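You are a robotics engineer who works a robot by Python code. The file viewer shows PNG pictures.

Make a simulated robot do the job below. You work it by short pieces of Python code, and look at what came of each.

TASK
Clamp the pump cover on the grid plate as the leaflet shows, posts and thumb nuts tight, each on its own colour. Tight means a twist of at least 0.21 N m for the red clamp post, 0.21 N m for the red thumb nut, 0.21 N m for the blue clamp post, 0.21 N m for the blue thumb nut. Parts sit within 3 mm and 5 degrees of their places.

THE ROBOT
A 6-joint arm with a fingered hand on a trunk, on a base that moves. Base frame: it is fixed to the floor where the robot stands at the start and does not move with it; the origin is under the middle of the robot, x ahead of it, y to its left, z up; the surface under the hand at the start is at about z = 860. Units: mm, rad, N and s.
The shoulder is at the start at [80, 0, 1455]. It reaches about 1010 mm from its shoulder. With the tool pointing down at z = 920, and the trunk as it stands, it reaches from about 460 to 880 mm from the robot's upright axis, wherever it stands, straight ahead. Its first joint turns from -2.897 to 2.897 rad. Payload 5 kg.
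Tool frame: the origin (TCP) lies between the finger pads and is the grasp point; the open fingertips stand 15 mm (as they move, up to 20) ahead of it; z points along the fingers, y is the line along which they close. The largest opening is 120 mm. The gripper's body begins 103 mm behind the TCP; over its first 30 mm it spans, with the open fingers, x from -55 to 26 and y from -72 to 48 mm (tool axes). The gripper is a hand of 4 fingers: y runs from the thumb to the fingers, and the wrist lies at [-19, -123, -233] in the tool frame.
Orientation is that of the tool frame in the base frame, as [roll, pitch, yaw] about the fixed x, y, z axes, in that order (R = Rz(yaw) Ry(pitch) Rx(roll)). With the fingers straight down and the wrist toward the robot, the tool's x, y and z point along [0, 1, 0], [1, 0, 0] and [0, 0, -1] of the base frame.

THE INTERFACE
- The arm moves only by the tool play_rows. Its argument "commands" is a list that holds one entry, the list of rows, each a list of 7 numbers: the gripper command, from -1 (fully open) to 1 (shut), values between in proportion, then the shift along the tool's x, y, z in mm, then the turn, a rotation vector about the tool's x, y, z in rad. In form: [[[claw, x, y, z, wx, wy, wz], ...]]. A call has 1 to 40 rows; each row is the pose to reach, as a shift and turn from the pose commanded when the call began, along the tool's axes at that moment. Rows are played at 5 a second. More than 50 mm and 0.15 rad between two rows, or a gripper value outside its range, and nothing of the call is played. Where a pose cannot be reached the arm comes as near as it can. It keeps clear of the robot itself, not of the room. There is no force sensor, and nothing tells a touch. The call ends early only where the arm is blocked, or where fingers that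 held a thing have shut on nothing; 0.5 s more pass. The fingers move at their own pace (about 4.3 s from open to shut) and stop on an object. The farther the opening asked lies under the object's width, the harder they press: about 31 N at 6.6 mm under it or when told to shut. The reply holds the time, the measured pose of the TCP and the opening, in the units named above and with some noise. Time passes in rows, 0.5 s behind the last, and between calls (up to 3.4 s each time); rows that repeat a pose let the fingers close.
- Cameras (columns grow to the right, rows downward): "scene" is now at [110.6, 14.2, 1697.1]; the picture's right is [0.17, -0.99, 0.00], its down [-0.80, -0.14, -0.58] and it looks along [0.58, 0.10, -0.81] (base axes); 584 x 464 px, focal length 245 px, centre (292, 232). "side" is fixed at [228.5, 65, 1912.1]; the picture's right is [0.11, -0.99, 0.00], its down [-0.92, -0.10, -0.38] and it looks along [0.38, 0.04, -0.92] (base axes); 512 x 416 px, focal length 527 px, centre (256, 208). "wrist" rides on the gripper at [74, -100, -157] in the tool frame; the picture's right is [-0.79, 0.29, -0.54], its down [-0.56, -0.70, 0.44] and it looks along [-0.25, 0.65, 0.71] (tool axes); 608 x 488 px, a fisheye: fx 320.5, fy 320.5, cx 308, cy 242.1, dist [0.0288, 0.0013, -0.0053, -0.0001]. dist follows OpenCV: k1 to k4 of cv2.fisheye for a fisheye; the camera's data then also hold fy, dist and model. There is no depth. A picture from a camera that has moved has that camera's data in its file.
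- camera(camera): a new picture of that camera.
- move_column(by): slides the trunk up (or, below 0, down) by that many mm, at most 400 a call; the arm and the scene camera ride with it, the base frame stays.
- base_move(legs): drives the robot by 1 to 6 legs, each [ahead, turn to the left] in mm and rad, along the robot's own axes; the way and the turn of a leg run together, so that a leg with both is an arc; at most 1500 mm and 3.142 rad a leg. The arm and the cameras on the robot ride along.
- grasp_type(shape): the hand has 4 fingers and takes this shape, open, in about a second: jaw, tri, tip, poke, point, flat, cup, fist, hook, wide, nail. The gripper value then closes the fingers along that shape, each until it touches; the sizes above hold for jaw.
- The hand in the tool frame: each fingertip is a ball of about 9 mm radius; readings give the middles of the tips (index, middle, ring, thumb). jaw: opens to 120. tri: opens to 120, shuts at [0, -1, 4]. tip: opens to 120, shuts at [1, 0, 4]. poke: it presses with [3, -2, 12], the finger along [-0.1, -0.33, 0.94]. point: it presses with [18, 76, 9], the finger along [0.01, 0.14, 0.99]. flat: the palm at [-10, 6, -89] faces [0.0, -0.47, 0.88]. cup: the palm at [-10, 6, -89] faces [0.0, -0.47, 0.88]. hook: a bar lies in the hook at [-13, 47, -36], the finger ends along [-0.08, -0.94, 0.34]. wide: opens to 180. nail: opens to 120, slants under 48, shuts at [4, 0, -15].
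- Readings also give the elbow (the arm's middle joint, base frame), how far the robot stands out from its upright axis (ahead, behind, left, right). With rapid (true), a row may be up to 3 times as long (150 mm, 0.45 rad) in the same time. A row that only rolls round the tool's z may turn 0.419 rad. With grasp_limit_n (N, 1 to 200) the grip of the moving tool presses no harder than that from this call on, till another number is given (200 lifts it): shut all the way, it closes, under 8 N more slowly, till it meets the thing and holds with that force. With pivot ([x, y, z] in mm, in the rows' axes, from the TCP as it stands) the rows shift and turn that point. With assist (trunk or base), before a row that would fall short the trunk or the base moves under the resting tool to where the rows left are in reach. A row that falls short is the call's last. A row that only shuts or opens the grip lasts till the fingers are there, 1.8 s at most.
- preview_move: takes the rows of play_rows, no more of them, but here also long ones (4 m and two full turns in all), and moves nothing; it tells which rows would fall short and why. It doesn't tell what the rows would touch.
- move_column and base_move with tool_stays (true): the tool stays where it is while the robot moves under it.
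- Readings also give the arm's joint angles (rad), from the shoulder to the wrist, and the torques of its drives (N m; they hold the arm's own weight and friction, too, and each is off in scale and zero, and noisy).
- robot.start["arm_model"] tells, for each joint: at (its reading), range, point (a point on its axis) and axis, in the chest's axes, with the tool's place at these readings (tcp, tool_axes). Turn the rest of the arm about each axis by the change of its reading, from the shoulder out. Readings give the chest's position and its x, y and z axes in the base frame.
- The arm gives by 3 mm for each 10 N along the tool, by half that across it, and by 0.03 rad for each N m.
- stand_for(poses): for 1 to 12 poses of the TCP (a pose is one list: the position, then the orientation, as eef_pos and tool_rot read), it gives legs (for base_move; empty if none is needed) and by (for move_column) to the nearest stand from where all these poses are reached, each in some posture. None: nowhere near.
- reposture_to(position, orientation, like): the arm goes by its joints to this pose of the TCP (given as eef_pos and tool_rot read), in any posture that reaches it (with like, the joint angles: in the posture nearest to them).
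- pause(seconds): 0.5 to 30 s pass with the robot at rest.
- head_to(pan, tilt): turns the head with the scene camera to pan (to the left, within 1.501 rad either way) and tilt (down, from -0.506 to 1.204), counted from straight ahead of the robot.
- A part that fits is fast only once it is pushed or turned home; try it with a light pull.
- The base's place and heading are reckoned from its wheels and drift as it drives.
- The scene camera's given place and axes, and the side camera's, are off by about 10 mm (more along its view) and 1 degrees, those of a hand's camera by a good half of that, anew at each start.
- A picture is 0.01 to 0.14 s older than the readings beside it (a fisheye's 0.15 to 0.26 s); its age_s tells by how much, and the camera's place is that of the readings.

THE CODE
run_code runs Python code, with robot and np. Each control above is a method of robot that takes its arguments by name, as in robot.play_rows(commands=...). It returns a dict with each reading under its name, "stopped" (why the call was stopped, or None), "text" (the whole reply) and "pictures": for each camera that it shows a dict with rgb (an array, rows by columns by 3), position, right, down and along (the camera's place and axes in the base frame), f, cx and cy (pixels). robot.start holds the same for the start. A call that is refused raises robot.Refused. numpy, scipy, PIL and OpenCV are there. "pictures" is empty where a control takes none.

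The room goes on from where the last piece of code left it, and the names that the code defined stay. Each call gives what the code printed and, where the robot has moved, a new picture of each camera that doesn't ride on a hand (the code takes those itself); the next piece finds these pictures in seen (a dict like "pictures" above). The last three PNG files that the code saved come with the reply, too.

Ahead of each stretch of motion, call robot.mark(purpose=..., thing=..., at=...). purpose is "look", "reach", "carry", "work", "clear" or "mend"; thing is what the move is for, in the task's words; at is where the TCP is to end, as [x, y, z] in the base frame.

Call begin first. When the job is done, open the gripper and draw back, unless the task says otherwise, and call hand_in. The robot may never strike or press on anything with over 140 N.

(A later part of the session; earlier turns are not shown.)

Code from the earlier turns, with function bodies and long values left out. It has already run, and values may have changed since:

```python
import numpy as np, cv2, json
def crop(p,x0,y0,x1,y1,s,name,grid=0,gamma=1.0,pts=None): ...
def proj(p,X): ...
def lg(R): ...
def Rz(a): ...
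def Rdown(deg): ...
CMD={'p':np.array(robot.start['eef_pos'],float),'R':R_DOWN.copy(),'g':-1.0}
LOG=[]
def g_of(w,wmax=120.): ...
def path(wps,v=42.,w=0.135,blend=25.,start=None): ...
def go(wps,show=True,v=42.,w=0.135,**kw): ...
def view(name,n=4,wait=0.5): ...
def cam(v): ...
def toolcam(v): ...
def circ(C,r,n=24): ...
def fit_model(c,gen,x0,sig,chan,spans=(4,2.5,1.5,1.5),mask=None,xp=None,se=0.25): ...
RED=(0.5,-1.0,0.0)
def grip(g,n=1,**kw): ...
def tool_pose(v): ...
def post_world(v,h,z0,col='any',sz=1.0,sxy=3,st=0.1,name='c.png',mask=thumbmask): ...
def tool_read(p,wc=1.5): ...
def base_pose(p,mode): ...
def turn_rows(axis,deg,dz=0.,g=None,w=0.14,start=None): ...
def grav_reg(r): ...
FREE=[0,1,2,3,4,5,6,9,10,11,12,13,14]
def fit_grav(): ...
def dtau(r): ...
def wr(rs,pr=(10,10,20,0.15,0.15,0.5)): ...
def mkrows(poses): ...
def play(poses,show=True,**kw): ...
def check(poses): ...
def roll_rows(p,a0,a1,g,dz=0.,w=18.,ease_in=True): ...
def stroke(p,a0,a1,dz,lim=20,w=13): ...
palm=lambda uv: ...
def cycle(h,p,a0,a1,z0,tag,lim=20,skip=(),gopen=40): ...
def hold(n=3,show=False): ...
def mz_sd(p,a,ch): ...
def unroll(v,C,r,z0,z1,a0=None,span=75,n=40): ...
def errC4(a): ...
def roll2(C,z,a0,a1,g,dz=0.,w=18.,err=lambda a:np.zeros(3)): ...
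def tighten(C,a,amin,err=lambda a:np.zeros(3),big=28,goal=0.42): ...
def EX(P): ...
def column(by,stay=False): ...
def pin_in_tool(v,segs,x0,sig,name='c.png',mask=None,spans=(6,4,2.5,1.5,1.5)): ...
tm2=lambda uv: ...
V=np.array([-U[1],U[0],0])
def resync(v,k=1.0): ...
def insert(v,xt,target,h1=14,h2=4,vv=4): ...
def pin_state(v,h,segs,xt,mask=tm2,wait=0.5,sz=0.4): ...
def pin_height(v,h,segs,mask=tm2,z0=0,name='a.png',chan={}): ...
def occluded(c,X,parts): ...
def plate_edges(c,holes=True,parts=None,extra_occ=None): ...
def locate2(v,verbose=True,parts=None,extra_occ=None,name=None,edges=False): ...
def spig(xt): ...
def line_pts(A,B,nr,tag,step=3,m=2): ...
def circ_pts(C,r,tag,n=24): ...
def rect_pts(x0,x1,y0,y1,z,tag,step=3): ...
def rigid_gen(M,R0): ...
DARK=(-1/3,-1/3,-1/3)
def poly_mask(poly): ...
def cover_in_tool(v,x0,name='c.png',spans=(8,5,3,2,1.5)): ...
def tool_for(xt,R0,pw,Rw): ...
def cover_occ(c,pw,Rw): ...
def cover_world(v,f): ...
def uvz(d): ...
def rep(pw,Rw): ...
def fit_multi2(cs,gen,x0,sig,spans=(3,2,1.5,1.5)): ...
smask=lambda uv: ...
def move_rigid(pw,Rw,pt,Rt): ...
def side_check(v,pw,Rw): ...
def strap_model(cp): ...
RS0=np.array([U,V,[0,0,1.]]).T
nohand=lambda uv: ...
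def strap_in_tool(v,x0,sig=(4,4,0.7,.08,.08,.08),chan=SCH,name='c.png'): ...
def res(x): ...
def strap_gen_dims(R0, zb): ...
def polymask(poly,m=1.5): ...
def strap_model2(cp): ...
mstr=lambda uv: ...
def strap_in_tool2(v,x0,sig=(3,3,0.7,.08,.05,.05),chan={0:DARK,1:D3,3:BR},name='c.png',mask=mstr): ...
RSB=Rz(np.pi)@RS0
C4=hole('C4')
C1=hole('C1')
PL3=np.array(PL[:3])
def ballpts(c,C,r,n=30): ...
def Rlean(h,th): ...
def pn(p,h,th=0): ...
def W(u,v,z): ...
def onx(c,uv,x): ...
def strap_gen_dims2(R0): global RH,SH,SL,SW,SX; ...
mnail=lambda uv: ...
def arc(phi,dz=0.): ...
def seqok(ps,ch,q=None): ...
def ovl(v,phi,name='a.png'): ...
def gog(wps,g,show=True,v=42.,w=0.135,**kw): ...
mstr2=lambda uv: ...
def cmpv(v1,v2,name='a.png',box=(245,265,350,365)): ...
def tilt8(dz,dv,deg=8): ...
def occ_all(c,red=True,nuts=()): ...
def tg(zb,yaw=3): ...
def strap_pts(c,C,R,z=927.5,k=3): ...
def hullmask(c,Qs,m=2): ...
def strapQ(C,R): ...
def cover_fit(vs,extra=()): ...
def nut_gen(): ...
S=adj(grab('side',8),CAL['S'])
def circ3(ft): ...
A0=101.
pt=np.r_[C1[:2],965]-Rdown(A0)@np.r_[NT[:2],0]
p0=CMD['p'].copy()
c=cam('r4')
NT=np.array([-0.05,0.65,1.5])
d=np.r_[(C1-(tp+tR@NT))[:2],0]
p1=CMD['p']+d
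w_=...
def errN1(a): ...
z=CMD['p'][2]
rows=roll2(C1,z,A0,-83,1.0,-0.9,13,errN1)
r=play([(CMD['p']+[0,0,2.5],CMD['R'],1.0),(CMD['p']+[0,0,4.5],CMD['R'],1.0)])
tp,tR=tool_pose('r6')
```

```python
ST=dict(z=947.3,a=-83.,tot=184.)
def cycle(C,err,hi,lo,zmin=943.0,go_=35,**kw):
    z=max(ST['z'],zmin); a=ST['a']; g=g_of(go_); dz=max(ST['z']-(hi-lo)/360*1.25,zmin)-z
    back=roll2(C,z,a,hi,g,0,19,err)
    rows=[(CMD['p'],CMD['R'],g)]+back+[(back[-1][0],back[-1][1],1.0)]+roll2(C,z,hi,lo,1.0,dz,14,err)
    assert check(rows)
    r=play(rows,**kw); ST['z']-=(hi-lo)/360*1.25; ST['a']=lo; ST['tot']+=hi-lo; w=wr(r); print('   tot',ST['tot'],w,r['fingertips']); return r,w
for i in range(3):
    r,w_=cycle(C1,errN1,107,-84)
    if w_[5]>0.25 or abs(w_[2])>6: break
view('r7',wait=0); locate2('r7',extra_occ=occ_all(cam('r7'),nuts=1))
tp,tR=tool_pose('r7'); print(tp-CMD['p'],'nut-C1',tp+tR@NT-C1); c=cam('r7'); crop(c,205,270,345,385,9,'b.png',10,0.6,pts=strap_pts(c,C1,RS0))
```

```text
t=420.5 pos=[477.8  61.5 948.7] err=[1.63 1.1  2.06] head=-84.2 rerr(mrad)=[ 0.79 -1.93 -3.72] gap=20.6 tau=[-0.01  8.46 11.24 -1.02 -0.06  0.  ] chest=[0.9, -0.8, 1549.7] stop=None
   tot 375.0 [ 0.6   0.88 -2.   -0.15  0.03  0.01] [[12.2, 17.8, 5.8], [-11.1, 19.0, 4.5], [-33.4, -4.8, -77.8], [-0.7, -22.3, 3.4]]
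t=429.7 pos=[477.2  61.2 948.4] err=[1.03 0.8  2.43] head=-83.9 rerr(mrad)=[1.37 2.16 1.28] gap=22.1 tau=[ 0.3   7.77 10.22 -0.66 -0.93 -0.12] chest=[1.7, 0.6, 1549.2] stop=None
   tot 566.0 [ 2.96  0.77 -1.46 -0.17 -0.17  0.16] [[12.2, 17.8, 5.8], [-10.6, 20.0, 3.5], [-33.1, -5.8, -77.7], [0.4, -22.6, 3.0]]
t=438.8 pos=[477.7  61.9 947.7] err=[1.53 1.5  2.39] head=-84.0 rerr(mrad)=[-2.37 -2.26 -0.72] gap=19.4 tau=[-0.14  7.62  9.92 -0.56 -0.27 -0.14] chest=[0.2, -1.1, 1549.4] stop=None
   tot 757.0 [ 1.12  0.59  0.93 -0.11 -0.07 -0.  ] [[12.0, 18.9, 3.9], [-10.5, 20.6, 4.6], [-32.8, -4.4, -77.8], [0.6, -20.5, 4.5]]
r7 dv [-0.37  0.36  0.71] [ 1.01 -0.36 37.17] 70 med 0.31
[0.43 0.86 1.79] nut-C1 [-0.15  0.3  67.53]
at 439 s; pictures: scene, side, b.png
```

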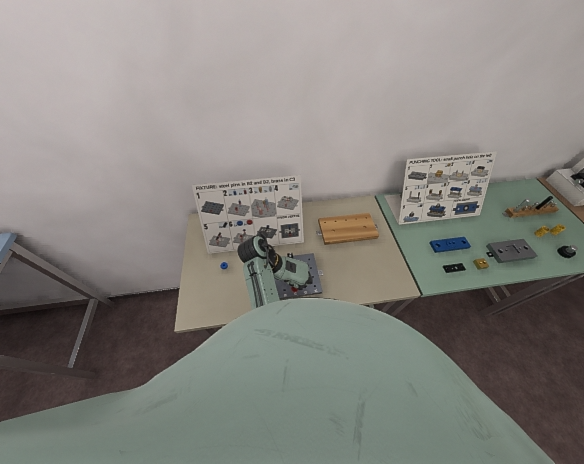

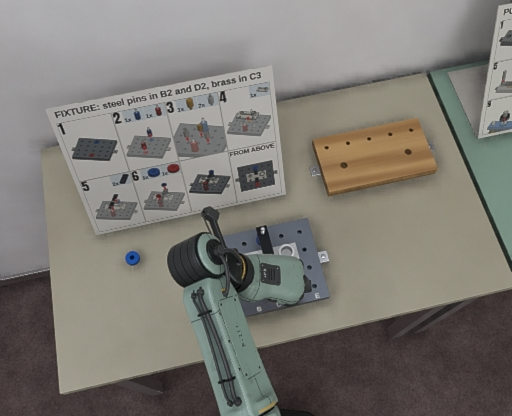

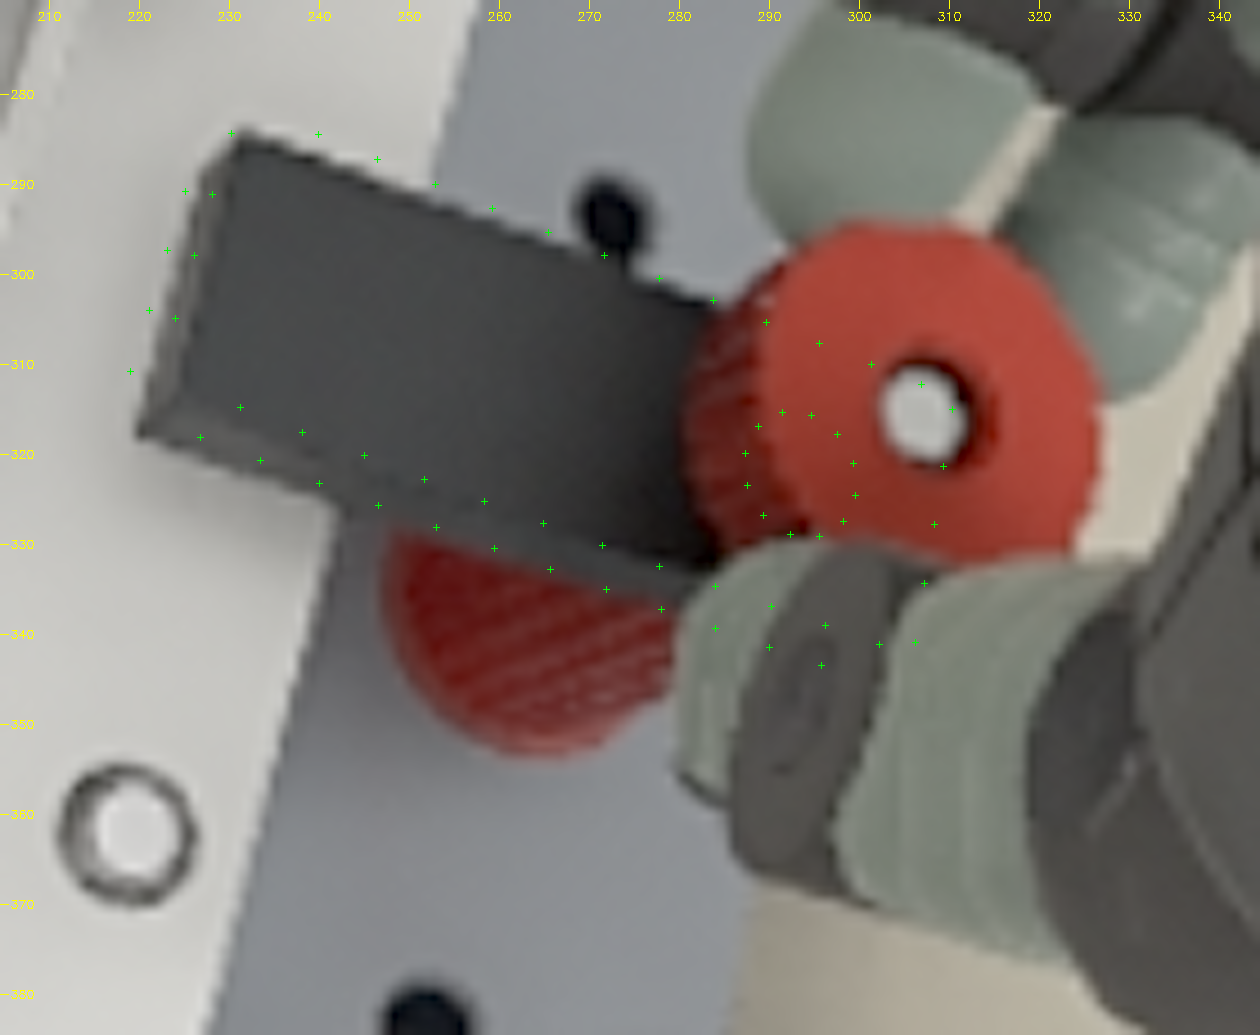

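```python
for i in range(3):
    r,w_=cycle(C1,errN1,107,-84)
    if w_[5]>0.22 or abs(w_[2])>6 or r['fingertips'][3][0]<-2.5: break
view('r8',wait=0); locate2('r8',extra_occ=occ_all(cam('r8'),nuts=1)); 
tp,tR=tool_pose('r8'); print(tp-CMD['p'],'nut-C1',tp+tR@NT-C1); c=cam('r8'); crop(c,205,270,345,385,9,'b.png',10,0.6,pts=strap_pts(c,C1,RS0))
```

```text
t=448.2 pos=[476.4  61.8 946.1] err=[0.23 1.4  1.45] head=-83.9 rerr(mrad)=[ 1.79 -1.82  1.28] gap=19.4 tau=[-0.09  7.6  10.16 -0.58 -0.61 -0.15] chest=[0.3, -1.0, 1549.4] stop=None
   tot 948.0 [ 2.28  0.45 -0.49 -0.14 -0.11  0.05] [[12.1, 18.4, 5.0], [-10.5, 19.3, 5.1], [-32.8, -4.4, -77.8], [0.6, -20.5, 4.5]]
t=457.6 pos=[476.9  61.9 945.9] err=[0.73 1.5  1.92] head=-83.9 rerr(mrad)=[-6.34 -2.69  2.27] gap=23.1 tau=[ 1.51  9.2  11.28 -1.68 -0.09  0.11] chest=[0.5, 0.4, 1549.6] stop=None
   tot 1139.0 [-0.79  3.46 -2.67 -0.19 -0.09  0.12] [[10.9, 18.4, 4.1], [-12.1, 19.6, 4.0], [-34.5, -5.2, -78.7], [-1.2, -21.1, 3.2]]
t=467.0 pos=[477.1  61.5 946.4] err=[0.93 1.1  3.08] head=-84.2 rerr(mrad)=[-9.71 -9.05 -2.76] gap=21.5 tau=[-2.16  8.59 10.23 -0.27 -0.15 -0.08] chest=[0.4, -0.1, 1549.6] stop=None
   tot 1330.0 [ 1.58 -2.67 -0.12  0.11  0.03  0.06] [[11.5, 18.2, 5.2], [-11.5, 18.3, 5.6], [-33.1, -4.8, -77.0], [-0.2, -21.9, 2.7]]
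r8 dv [ 0.45 -0.13 -0.02] [-0.12  0.31 22.72] 119 med 0.59
[0.94 0.42 1.35] nut-C1 [ 0.35 -0.14 65.11]
at 467 s; pictures: scene, side, b.png
```

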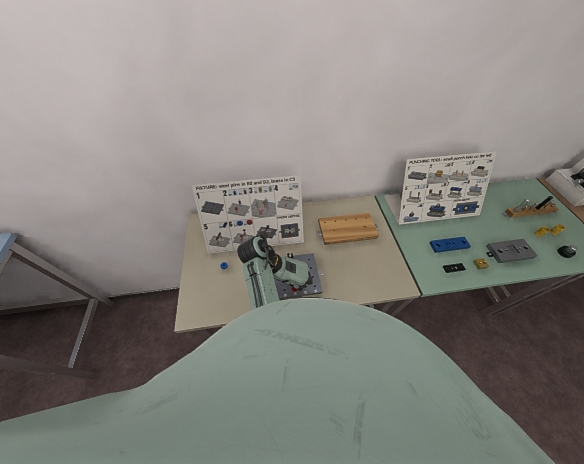

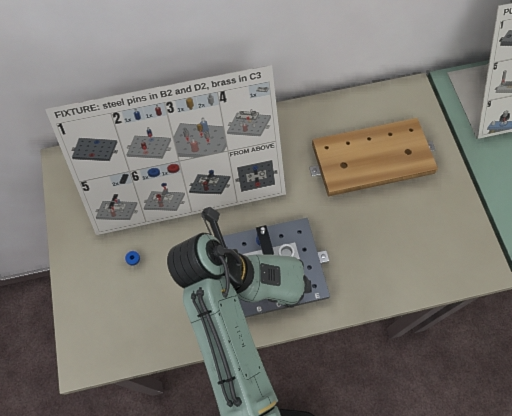

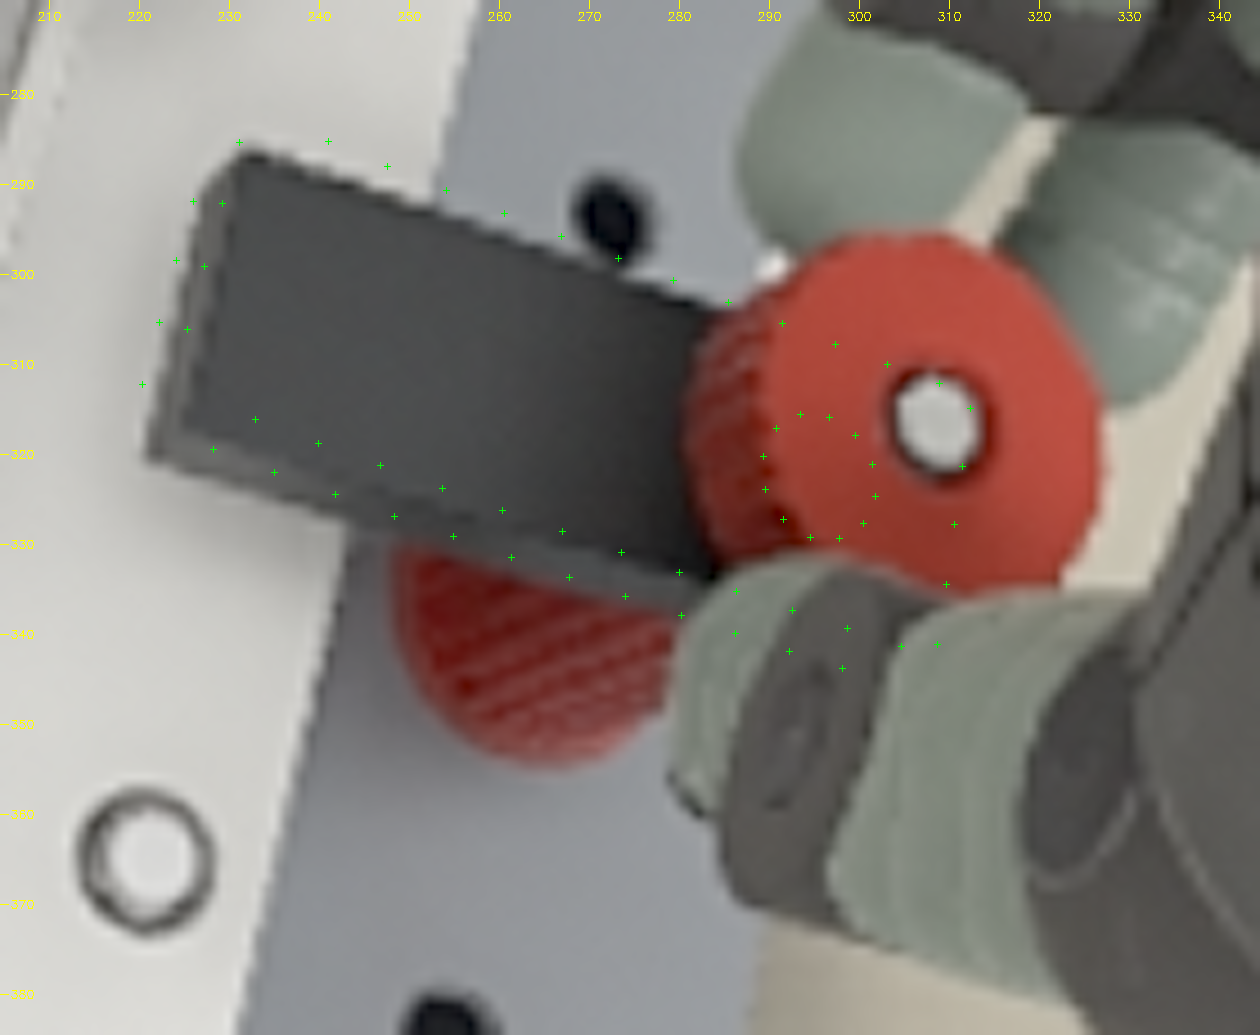

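```python
view('r9',wait=0); locate2('r9',extra_occ=occ_all(cam('r9'),nuts=1))
def strap_fit(v,C,R,nut=True):
    c=cam(v); Qs=[np.vstack([circ(C+[0,0,h],16 if nut else 5,16) for h in (52,70)])]; hm=hullmask(c,Qs)
    hp_=polymask([(255,440),(272,350),(280,330),(283,285),(300,235),(340,195),(400,160),(608,200),(608,488),(400,488)],2)
    F=fit_model(c,rigid_gen(strap_model2,R),np.r_[C[:2],927.5,0,0,0],[.4,.4,1.5,.01,.01,.1],{0:DARK,1:None,3:None},mask=lambda uv:hm(uv)&hp_(uv))
    print(v,'strap',uvz(F['x'][:3]-C),'rot',np.degrees(uvz(F['x'][3:])),F['med'].round(2),F['n']); return F
for v in ('o9','r6','r7','r8','r9'): strap_fit(v,C1,RS0,v!='o9')
for v in ('o9','r6','r9'): strap_fit(v,C4,RSB,False)
def nut_fit(v,C,ch,z0):
    c=cam(v); mk=lambda uv:(uv[:,1]<329)&~((uv[:,0]>296)&(uv[:,1]<312))
    F=fit_model(c,nut_gen(),np.r_[C[:2],z0-10,z0,14.6],[.2,.2,3,3,.3],{0:ch},mask=mk); print(v,'nut',F['x'][:2]-C[:2],F['x'][2:4]-C[2],F['x'][4].round(2),F['med'].round(2),F['n']); return F
for v,z0 in (('r5',947.7),('r6',947),('r7',945),('r9',943)): nut_fit(v,C1,RED,z0)
print(tool_pose('r9')[0]-CMD['p'])
```

```text
r9 dv [ 0.44 -0.12 -0.05] [-0.26  0.28 22.8 ] 120 med 0.59
o9 strap [-0.27 -0.09 50.58] rot [-0.05  0.12  3.38] 0.08 37
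r6 strap [-0.24 -0.05 50.24] rot [ 0.07 -0.14  3.14] 0.14 44
r7 strap [-0.6   0.24 50.9 ] rot [-0.03 -0.05  2.61] 0.17 42
r8 strap [-0.53  0.37 50.16] rot [ 0.05 -0.25  2.97] 0.14 45
r9 strap [-0.54  0.38 50.15] rot [ 0.05 -0.25  2.98] 0.14 45
o9 strap [ 0.3  -0.18 49.5 ] rot [-0.77  0.16  1.1 ] 0.12 88
r6 strap [ 0.3   0.08 49.68] rot [-0.09  0.25  1.35] 0.14 87
r9 strap [-0.06  0.25 49.66] rot [-0.16  0.16  1.26] 0.12 83
r5 nut [-0.01  0.01] [58.01 71.2 ] 14.48 0.11 21
r6 nut [ 0.16 -0.09] [59.34 69.59] 14.75 0.34 17
r7 nut [ 0.13 -0.1 ] [58.7  68.41] 14.65 0.15 19
r9 nut [-0.02 -0.01] [56.55 65.98] 14.55 0.19 19
[0.92 0.43 1.33]
at 467 s; pictures: none, as the robot has not moved
```

```python
for C,R in ((C1,RS0),(C4,RSB)):
    F=fit_model(S,rigid_gen(strap_model2,R),np.r_[C[:2],927.8,0,0,0],[1.5,1.5,.3,.003,.003,.1],{0:DARK,1:None,3:None},spans=(1.5,1.5,1.2)); print('side',uvz(F['x'][:3]-C),np.degrees(F['x'][5]),F['med'],F['n'])
for i in range(2):
    r,w_=cycle(C1,errN1,107,-84,zmin=943.5)
    if w_[5]>0.2 or abs(w_[2])>6 or r['fingertips'][3][0]<-2.5: break
view('r10'); locate2('r10',extra_occ=occ_all(cam('r10'),nuts=1)); print(wr(LOG[-1]))
strap_fit('r10',C1,RS0); nut_fit('r10',C1,RED,943); c=cam('r10'); crop(c,205,270,345,385,9,'b.png',10,0.6,pts=strap_pts(c,C1,RS0))
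```

```text
side [-0.24  0.2  49.61] 2.794444466136583 0.1814141724904104 94
side [ 0.61  0.64 49.65] 1.778033915131816 0.16804312454489415 93
t=476.2 pos=[474.8  60.1 944.2] err=[-1.37 -0.3   0.7 ] head=-83.8 rerr(mrad)=[-4.99  3.49  3.29] gap=20.6 tau=[-0.05  9.68 11.49 -0.66  0.58  0.1 ] chest=[0.2, -0.1, 1549.6] stop=None
   tot 1521.0 [-1.78 -0.54 -0.77 -0.24 -0.02  0.07] [[11.8, 18.8, 5.0], [-10.9, 17.1, 4.6], [-33.5, -4.3, -78.0], [-2.7, -20.6, 3.1]]
t=476.8 pos=[475.   60.1 944.5] err=[-1.17 -0.3   1.  ] head=-83.6 rerr(mrad)=[-5.1   4.48  6.29] gap=20.4 tau=[-0.72  9.76 11.5  -0.97  0.7   0.21] chest=[-0.0, 0.1, 1549.6] stop=None
r10 dv [-0.41  0.16  1.01] [-0.38  0.33  1.52] 120 med 0.58
[-2.05 -0.58 -1.   -0.05  0.11  0.1 ]
r10 strap [-0.29  0.09 49.37] rot [-0.03  0.09  6.88] 0.17 29
r10 nut [ 0.24 -0.15] [55.86 65.27] 14.77 0.18 22
at 477 s; pictures: scene, side, b.png
```

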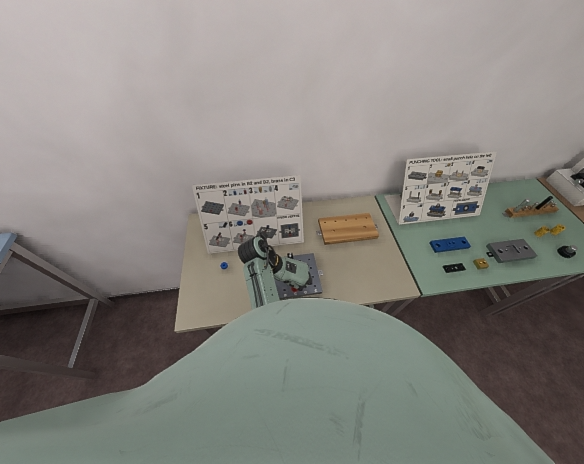

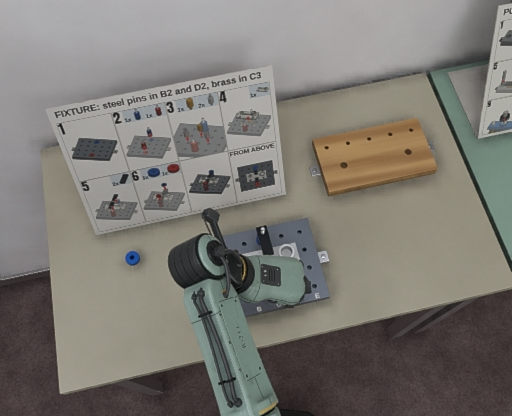

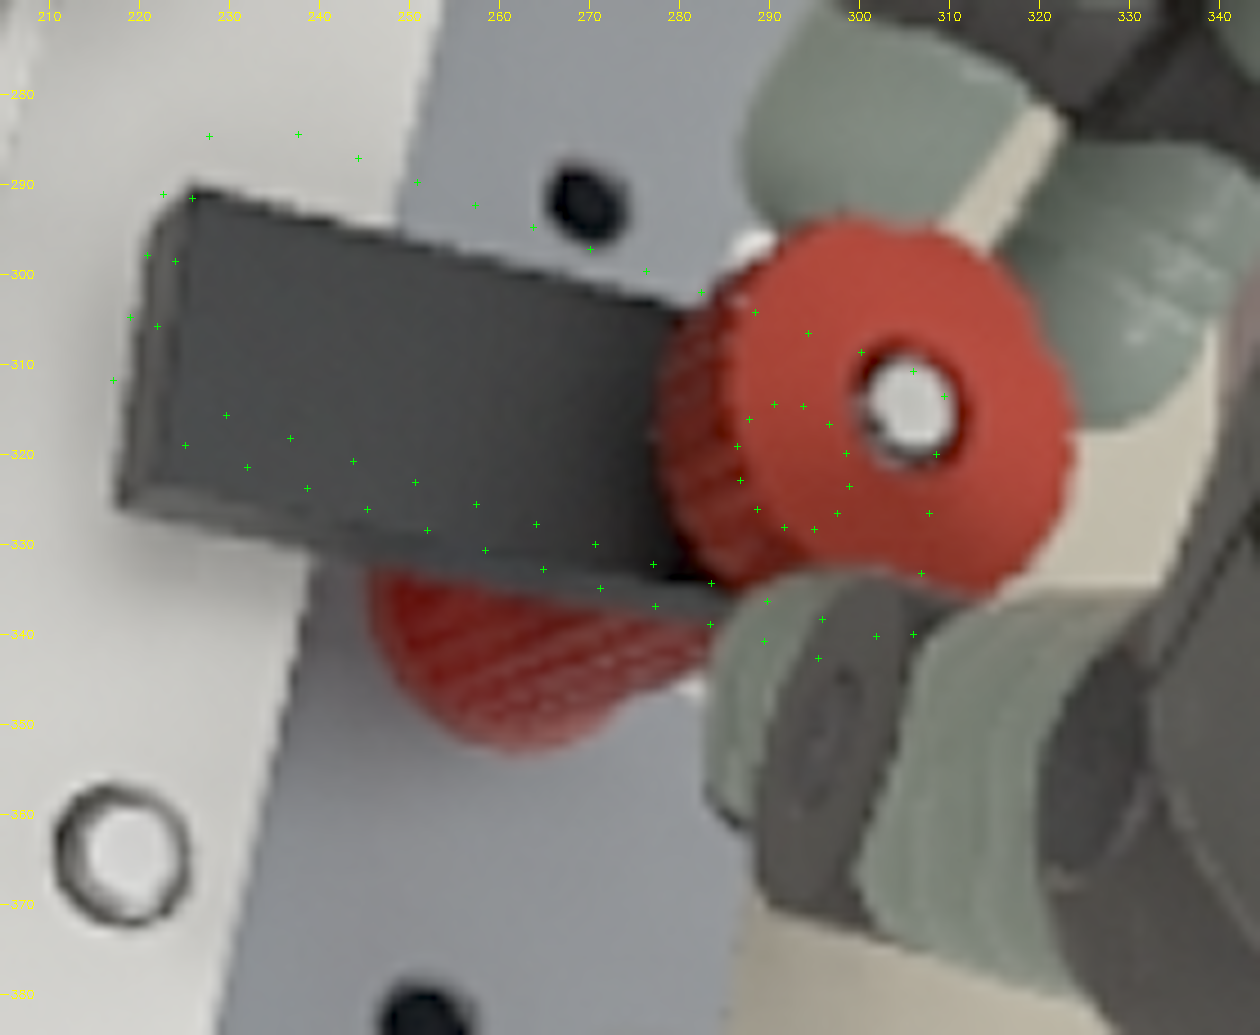

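```python
Rh=Rdown(-84); TH=np.array([0,-29.2,3.4]); ERR=np.array([0.8,0.4,1.2])
def thumb_at(u,v,z): return W(u,v,z)-Rh@TH-ERR
robot.mark(purpose='mend',thing='clamp strap',at=[float(a) for a in thumb_at(-28,21,927)])
r=grip(g_of(38)); print(r['fingertips'])
r=go([(thumb_at(-31,28.5,941),None,None,10),(thumb_at(-28,28,934),None,None,6),(thumb_at(-28,27.5,927),None,None,5)]); print(wr(r),r['fingertips'])
view('r11',wait=0); locate2('r11',extra_occ=occ_all(cam('r11'),nuts=1)); tp,tR=tool_pose('r11'); print(tp-CMD['p'],'thumb',uvz(tp+tR@np.array(r['fingertips'][3])-PL3))
c=cam('r11'); crop(c,215,260,355,385,9,'b.png',10,0.6,pts=np.vstack([strap_pts(c,C1,Rz(np.radians(7))@RS0),ballpts(toolcam('r11'),r['fingertips'][3],10,16)]))
```

```text
t=478.3 pos=[476.4  61.9 945.6] err=[0.23 1.5  2.1 ] head=-83.8 rerr(mrad)=[-4.    3.6   3.29] gap=38.7 tau=[-0.6   8.03 10.64 -0.8   0.07 -0.05] chest=[0.2, 0.3, 1549.6] stop=None
[[10.9, 27.7, 3.6], [-10.4, 28.9, 5.3], [-33.0, -7.9, -66.2], [-0.3, -28.8, 3.1]]
t=480.1 pos=[501.4  68.2 930.2] err=[0.76 1.09 1.  ] head=-83.8 rerr(mrad)=[-4.    3.6   3.29] gap=38.7 tau=[-1.17 10.1  10.48 -0.8   0.15 -0.07] chest=[0.3, 0.2, 1549.6] stop=None
[-0.13 -0.51 -0.14  0.06  0.02 -0.05] [[10.9, 27.7, 3.6], [-10.4, 28.9, 5.3], [-33.0, -7.9, -66.2], [-0.3, -28.8, 3.1]]
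r11 dv [-0.17 -0.42  1.51] [-0.63 -0.18  1.99] 110 med 0.43
[0.31 0.2  2.06] thumb [-29.04  27.16  50.  ]
at 480 s; pictures: scene, side, b.png
```

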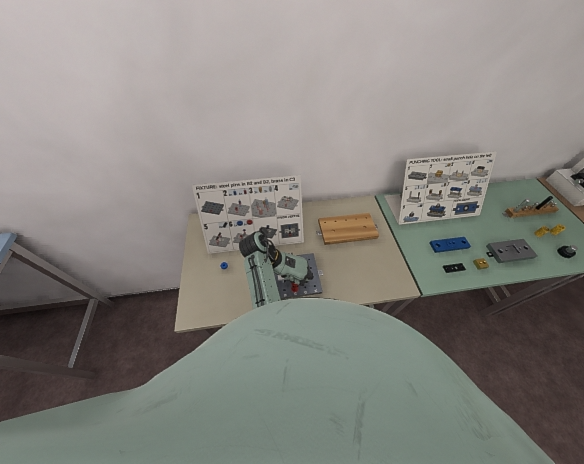

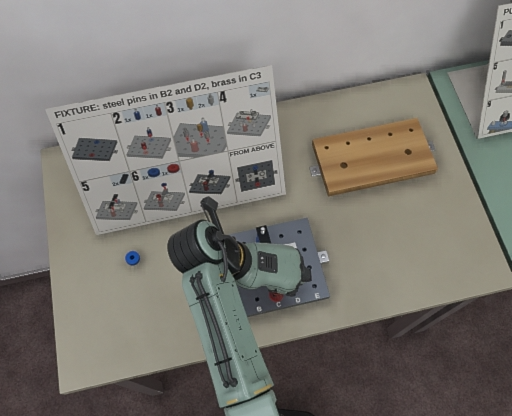

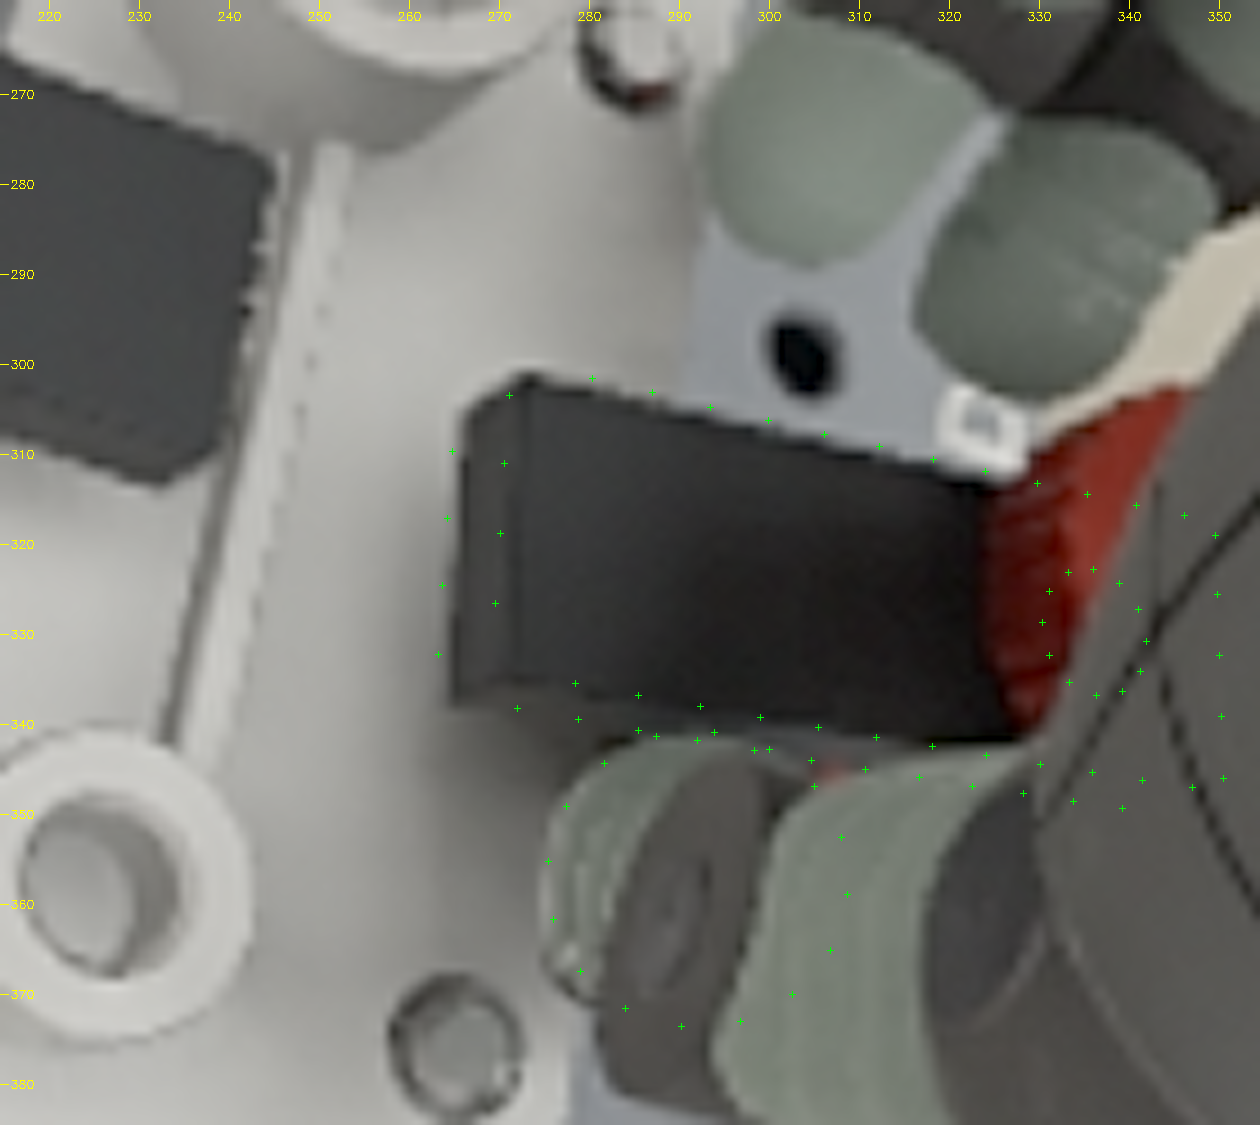

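```python
r=go([(CMD['p']-6.2*V-[0,0,0.8],None,None,1.8)]); print(wr(r),r['fingertips'])
view('r12',wait=0); locate2('r12',extra_occ=occ_all(cam('r12'),nuts=1)); tp,tR=tool_pose('r12'); print(tp-CMD['p'],'thumb',uvz(tp+tR@np.array(r['fingertips'][3])-PL3))
def toe_fit(v,y0):
    F=fit_model(cam(v),rigid_gen(strap_model2,RS0),np.r_[C1[:2],928,0,0,np.radians(y0)],[.4,.4,1.0,.01,.01,.1],{0:DARK,1:None,3:None},mask=lambda uv:(uv[:,0]<317)&((uv[:,1]<325)|(uv[:,0]<278)),spans=(6,4,2.5,1.5)); print(v,uvz(F['x'][:3]-C1),np.degrees(F['x'][5]).round(2),F['med'].round(2),F['n'])
toe_fit('r11',7); toe_fit('r12',2)
c=cam('r12'); crop(c,215,260,355,385,9,'b.png',10,0.6,pts=strap_pts(c,C1,RS0,928))
```

```text
t=481.6 pos=[502.7  62.4 930.4] err=[0.09 1.17 2.  ] head=-83.8 rerr(mrad)=[-4.    3.6   3.29] gap=39.3 tau=[ 0.02  9.2  10.51 -1.2   0.05  0.  ] chest=[-0.2, 0.3, 1550.6] stop=None
[-0.22  1.77  0.04 -0.02  0.05 -0.03] [[10.9, 27.7, 3.6], [-10.4, 28.9, 5.3], [-33.0, -7.9, -66.2], [0.1, -30.2, 4.2]]
r12 dv [-0.21  0.32  0.95] [-0.21  0.01  0.22] 101 med 0.46
[-0.04  1.08  1.99] thumb [-28.37  23.17  48.03]
r11 [-0.37  0.16 49.84] 7.78 0.15 34
r12 [-0.31  0.33 49.78] 7.44 0.12 35
at 482 s; pictures: scene, side, b.png
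```

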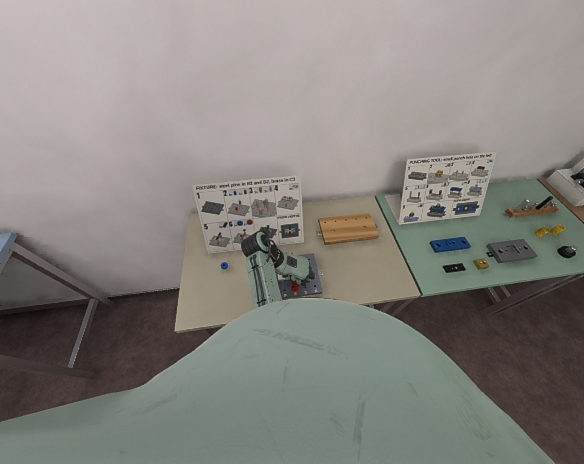

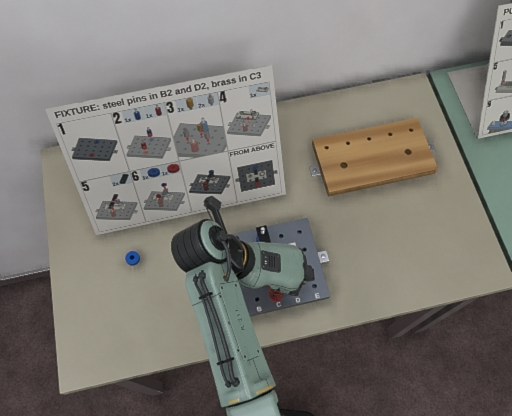

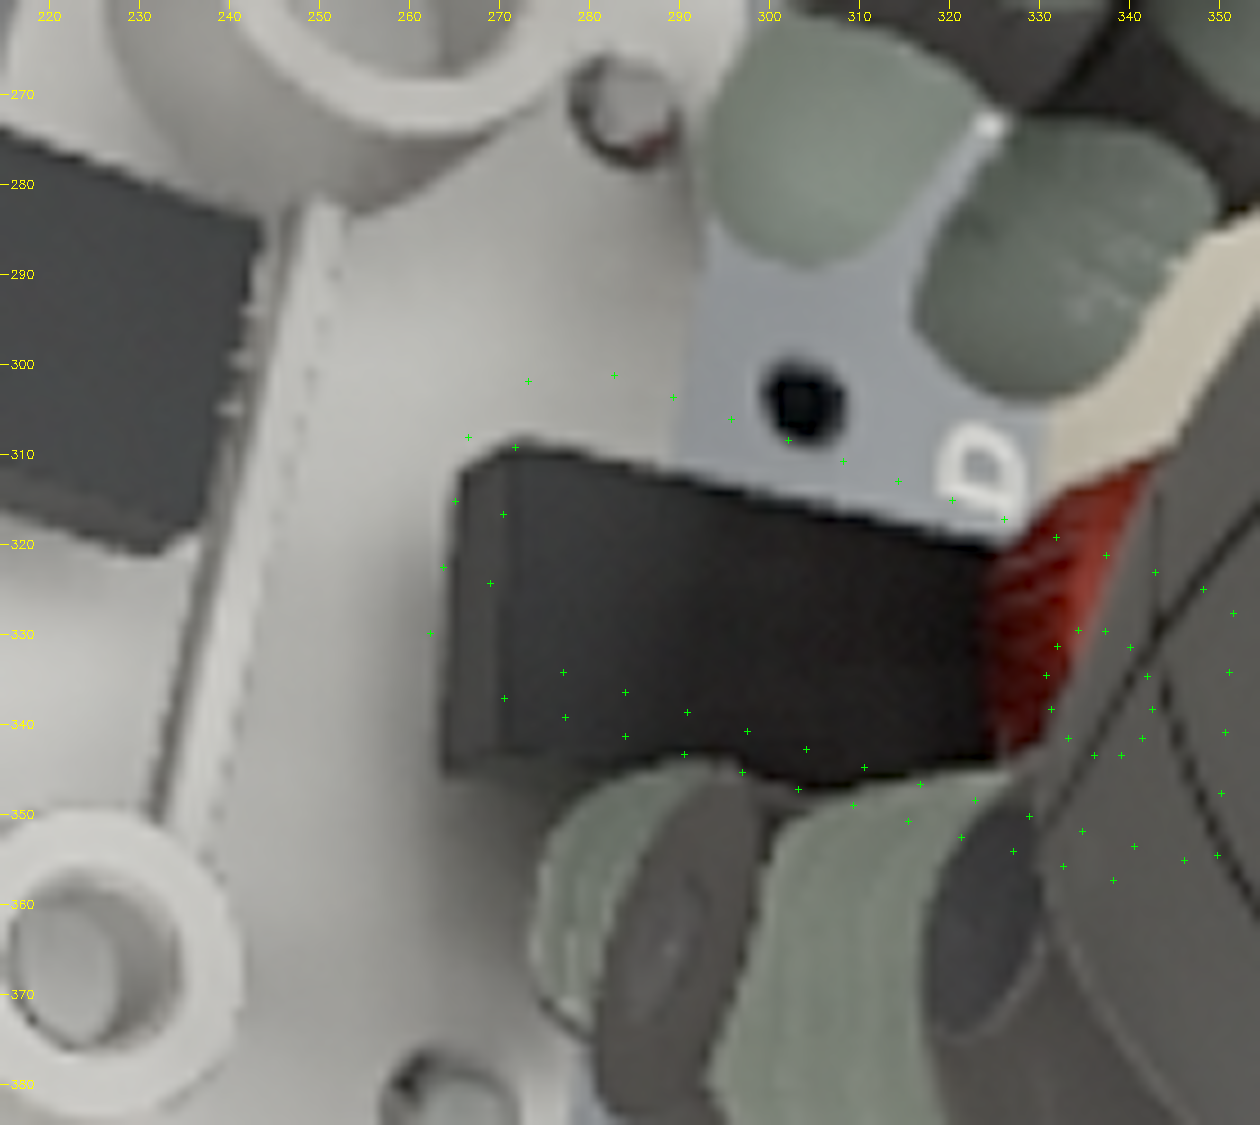

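```python
robot.mark(purpose='mend',thing='red thumb nut',at=[float(C1[0]),float(C1[1]),946.0])
pc=np.r_[C1[:2],944.9]-errN1(-84)
rows=path([(thumb_at(-28,27.5,928),None,None,5),(thumb_at(-29,28.3,937),None,None,8),(thumb_at(-33,28.5,942),None,None,10),(pc,None,None,10)])
rows+=[(pc,Rh,1.0)]+roll2(C1,944.9,-84,0,1.0,0.3,13,errN1)
assert check(rows); r=play(rows,grasp_limit_n=14); print(wr(r),r['fingertips'])
robot.mark(purpose='mend',thing='clamp strap',at=[float(a) for a in thumb_at(-28,21,927)])
g38=g_of(38); rb=roll2(C1,945.6,0,-84,g38,0,19,errN1)
rows=[(CMD['p'],CMD['R'],g38)]+rb+path([(thumb_at(-31,28.5,941),None,None,10),(thumb_at(-28,28,934),None,None,6),(thumb_at(-28,27.5,927),None,None,5)],start=rb[-1])
assert check(rows); r=play(rows[:len(rb)+1]); print(wr(r),r['fingertips'])
view('r13',wait=0); locate2('r13',extra_occ=occ_all(cam('r13'),nuts=1)); c=cam('r13'); crop(c,205,260,345,385,9,'b.png',10,0.6,pts=strap_pts(c,C1,Rz(np.radians(7.5))@RS0,928))
```

```text
t=486.9 pos=[477.6  60.9 947.3] err=[2.06 1.2  2.1 ] head=0.0 rerr(mrad)=[-5.   -0.59  0.21] gap=22.1 tau=[-0.8   2.87 11.33  0.34  1.04 -0.05] chest=[0.0, 0.1, 1550.6] stop=None
[ 1.95  0.07  0.94  0.01 -0.04  0.06] [[11.4, 18.1, 3.4], [-12.3, 17.6, 4.8], [-32.8, -4.8, -78.4], [0.3, -22.5, 3.5]]
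t=490.1 pos=[476.   61.4 947.8] err=[-0.17  1.    2.2 ] head=-84.1 rerr(mrad)=[-3.47 -1.37 -1.72] gap=38.1 tau=[-0.72  8.85 10.12 -0.7   0.04 -0.05] chest=[-0.2, 0.0, 1550.6] stop=None
[-0.1  -0.22  0.41  0.02 -0.06  0.04] [[12.1, 27.9, 4.7], [-12.4, 28.8, 5.0], [-32.1, -8.0, -65.6], [-0.3, -29.1, 3.3]]
r13 dv [ 0.78 -0.    1.38] [-0.29 -0.47  4.88] 117 med 0.46
at 490 s; pictures: scene, side, b.png
```

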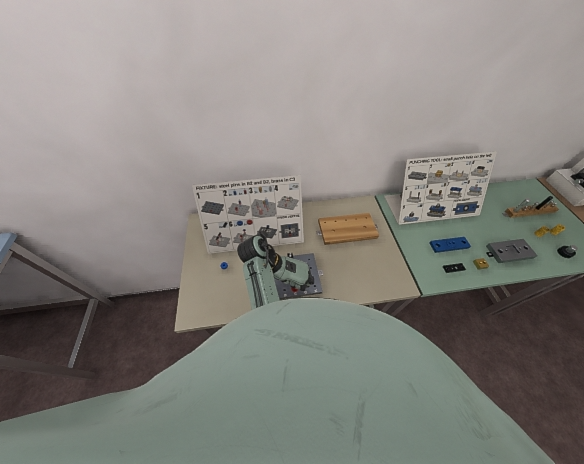

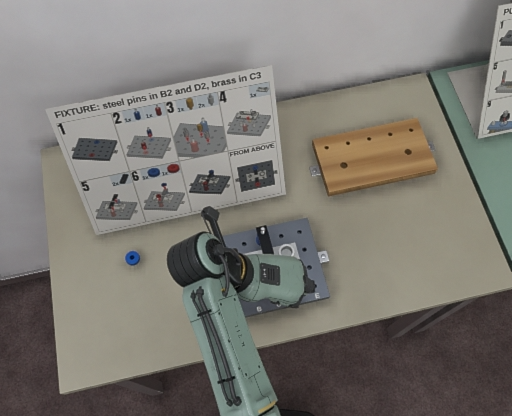

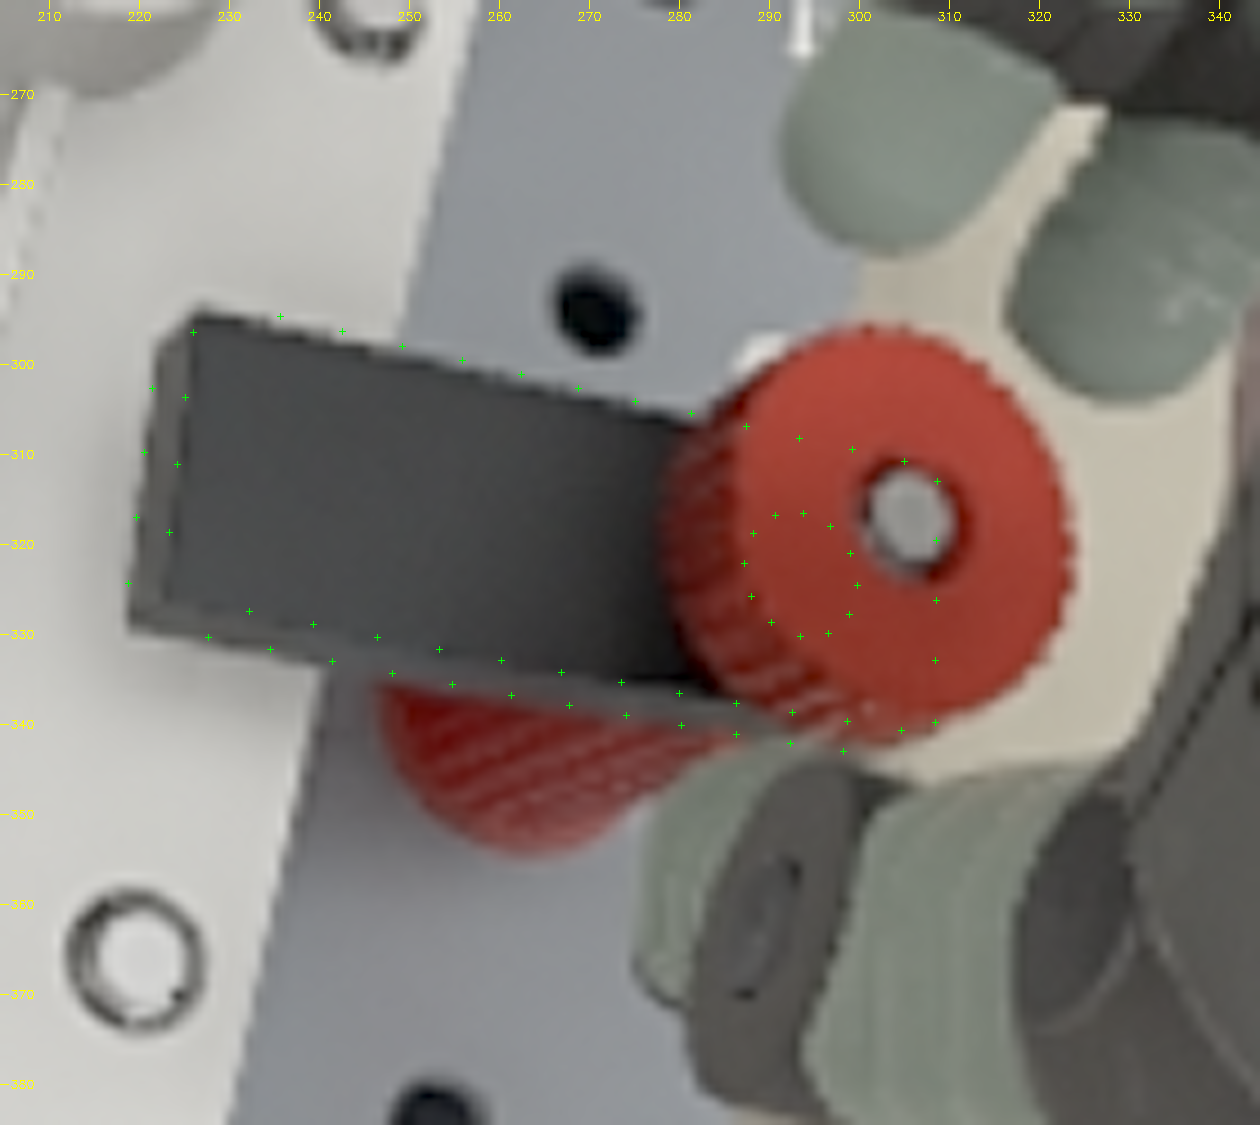

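```python
r=go([(thumb_at(-31,28.5,941),None,None,10),(thumb_at(-28,28,934),None,None,6),(thumb_at(-28,27.5,926.5),None,None,5),(thumb_at(-28,21.0,925.8),None,None,1.8)]); print(wr(r),r['fingertips'])
view('r14',wait=0); locate2('r14',extra_occ=occ_all(cam('r14'),nuts=1)); tp,tR=tool_pose('r14'); print(tp-CMD['p'],'thumb',uvz(tp+tR@np.array(r['fingertips'][3])-PL3))
toe_fit('r14',3)
c=cam('r14'); crop(c,215,260,355,385,9,'b.png',10,0.6,pts=strap_pts(c,C1,RS0,928))
```

```text
t=492.6 pos=[503.1  62.6 927.8] err=[ 0.39  1.66 -0.2 ] head=-83.9 rerr(mrad)=[-1.9   2.82  1.28] gap=38.1 tau=[-0.6   9.21 10.72 -0.79  0.13  0.04] chest=[0.1, 0.0, 1550.6] stop=None
[ 0.03  0.12  0.25 -0.06  0.09  0.03] [[12.1, 27.9, 4.7], [-12.4, 28.8, 5.0], [-32.1, -8.0, -65.6], [0.1, -28.6, 4.4]]
r14 dv [-0.81  0.38  1.1 ] [-0.66 -0.32  0.26] 106 med 0.53
[-0.15  1.32  1.35] thumb [-28.69  21.56  46.81]
r14 [-0.29  0.19 50.12] 2.5 0.12 36
at 493 s; pictures: scene, side, b.png
```

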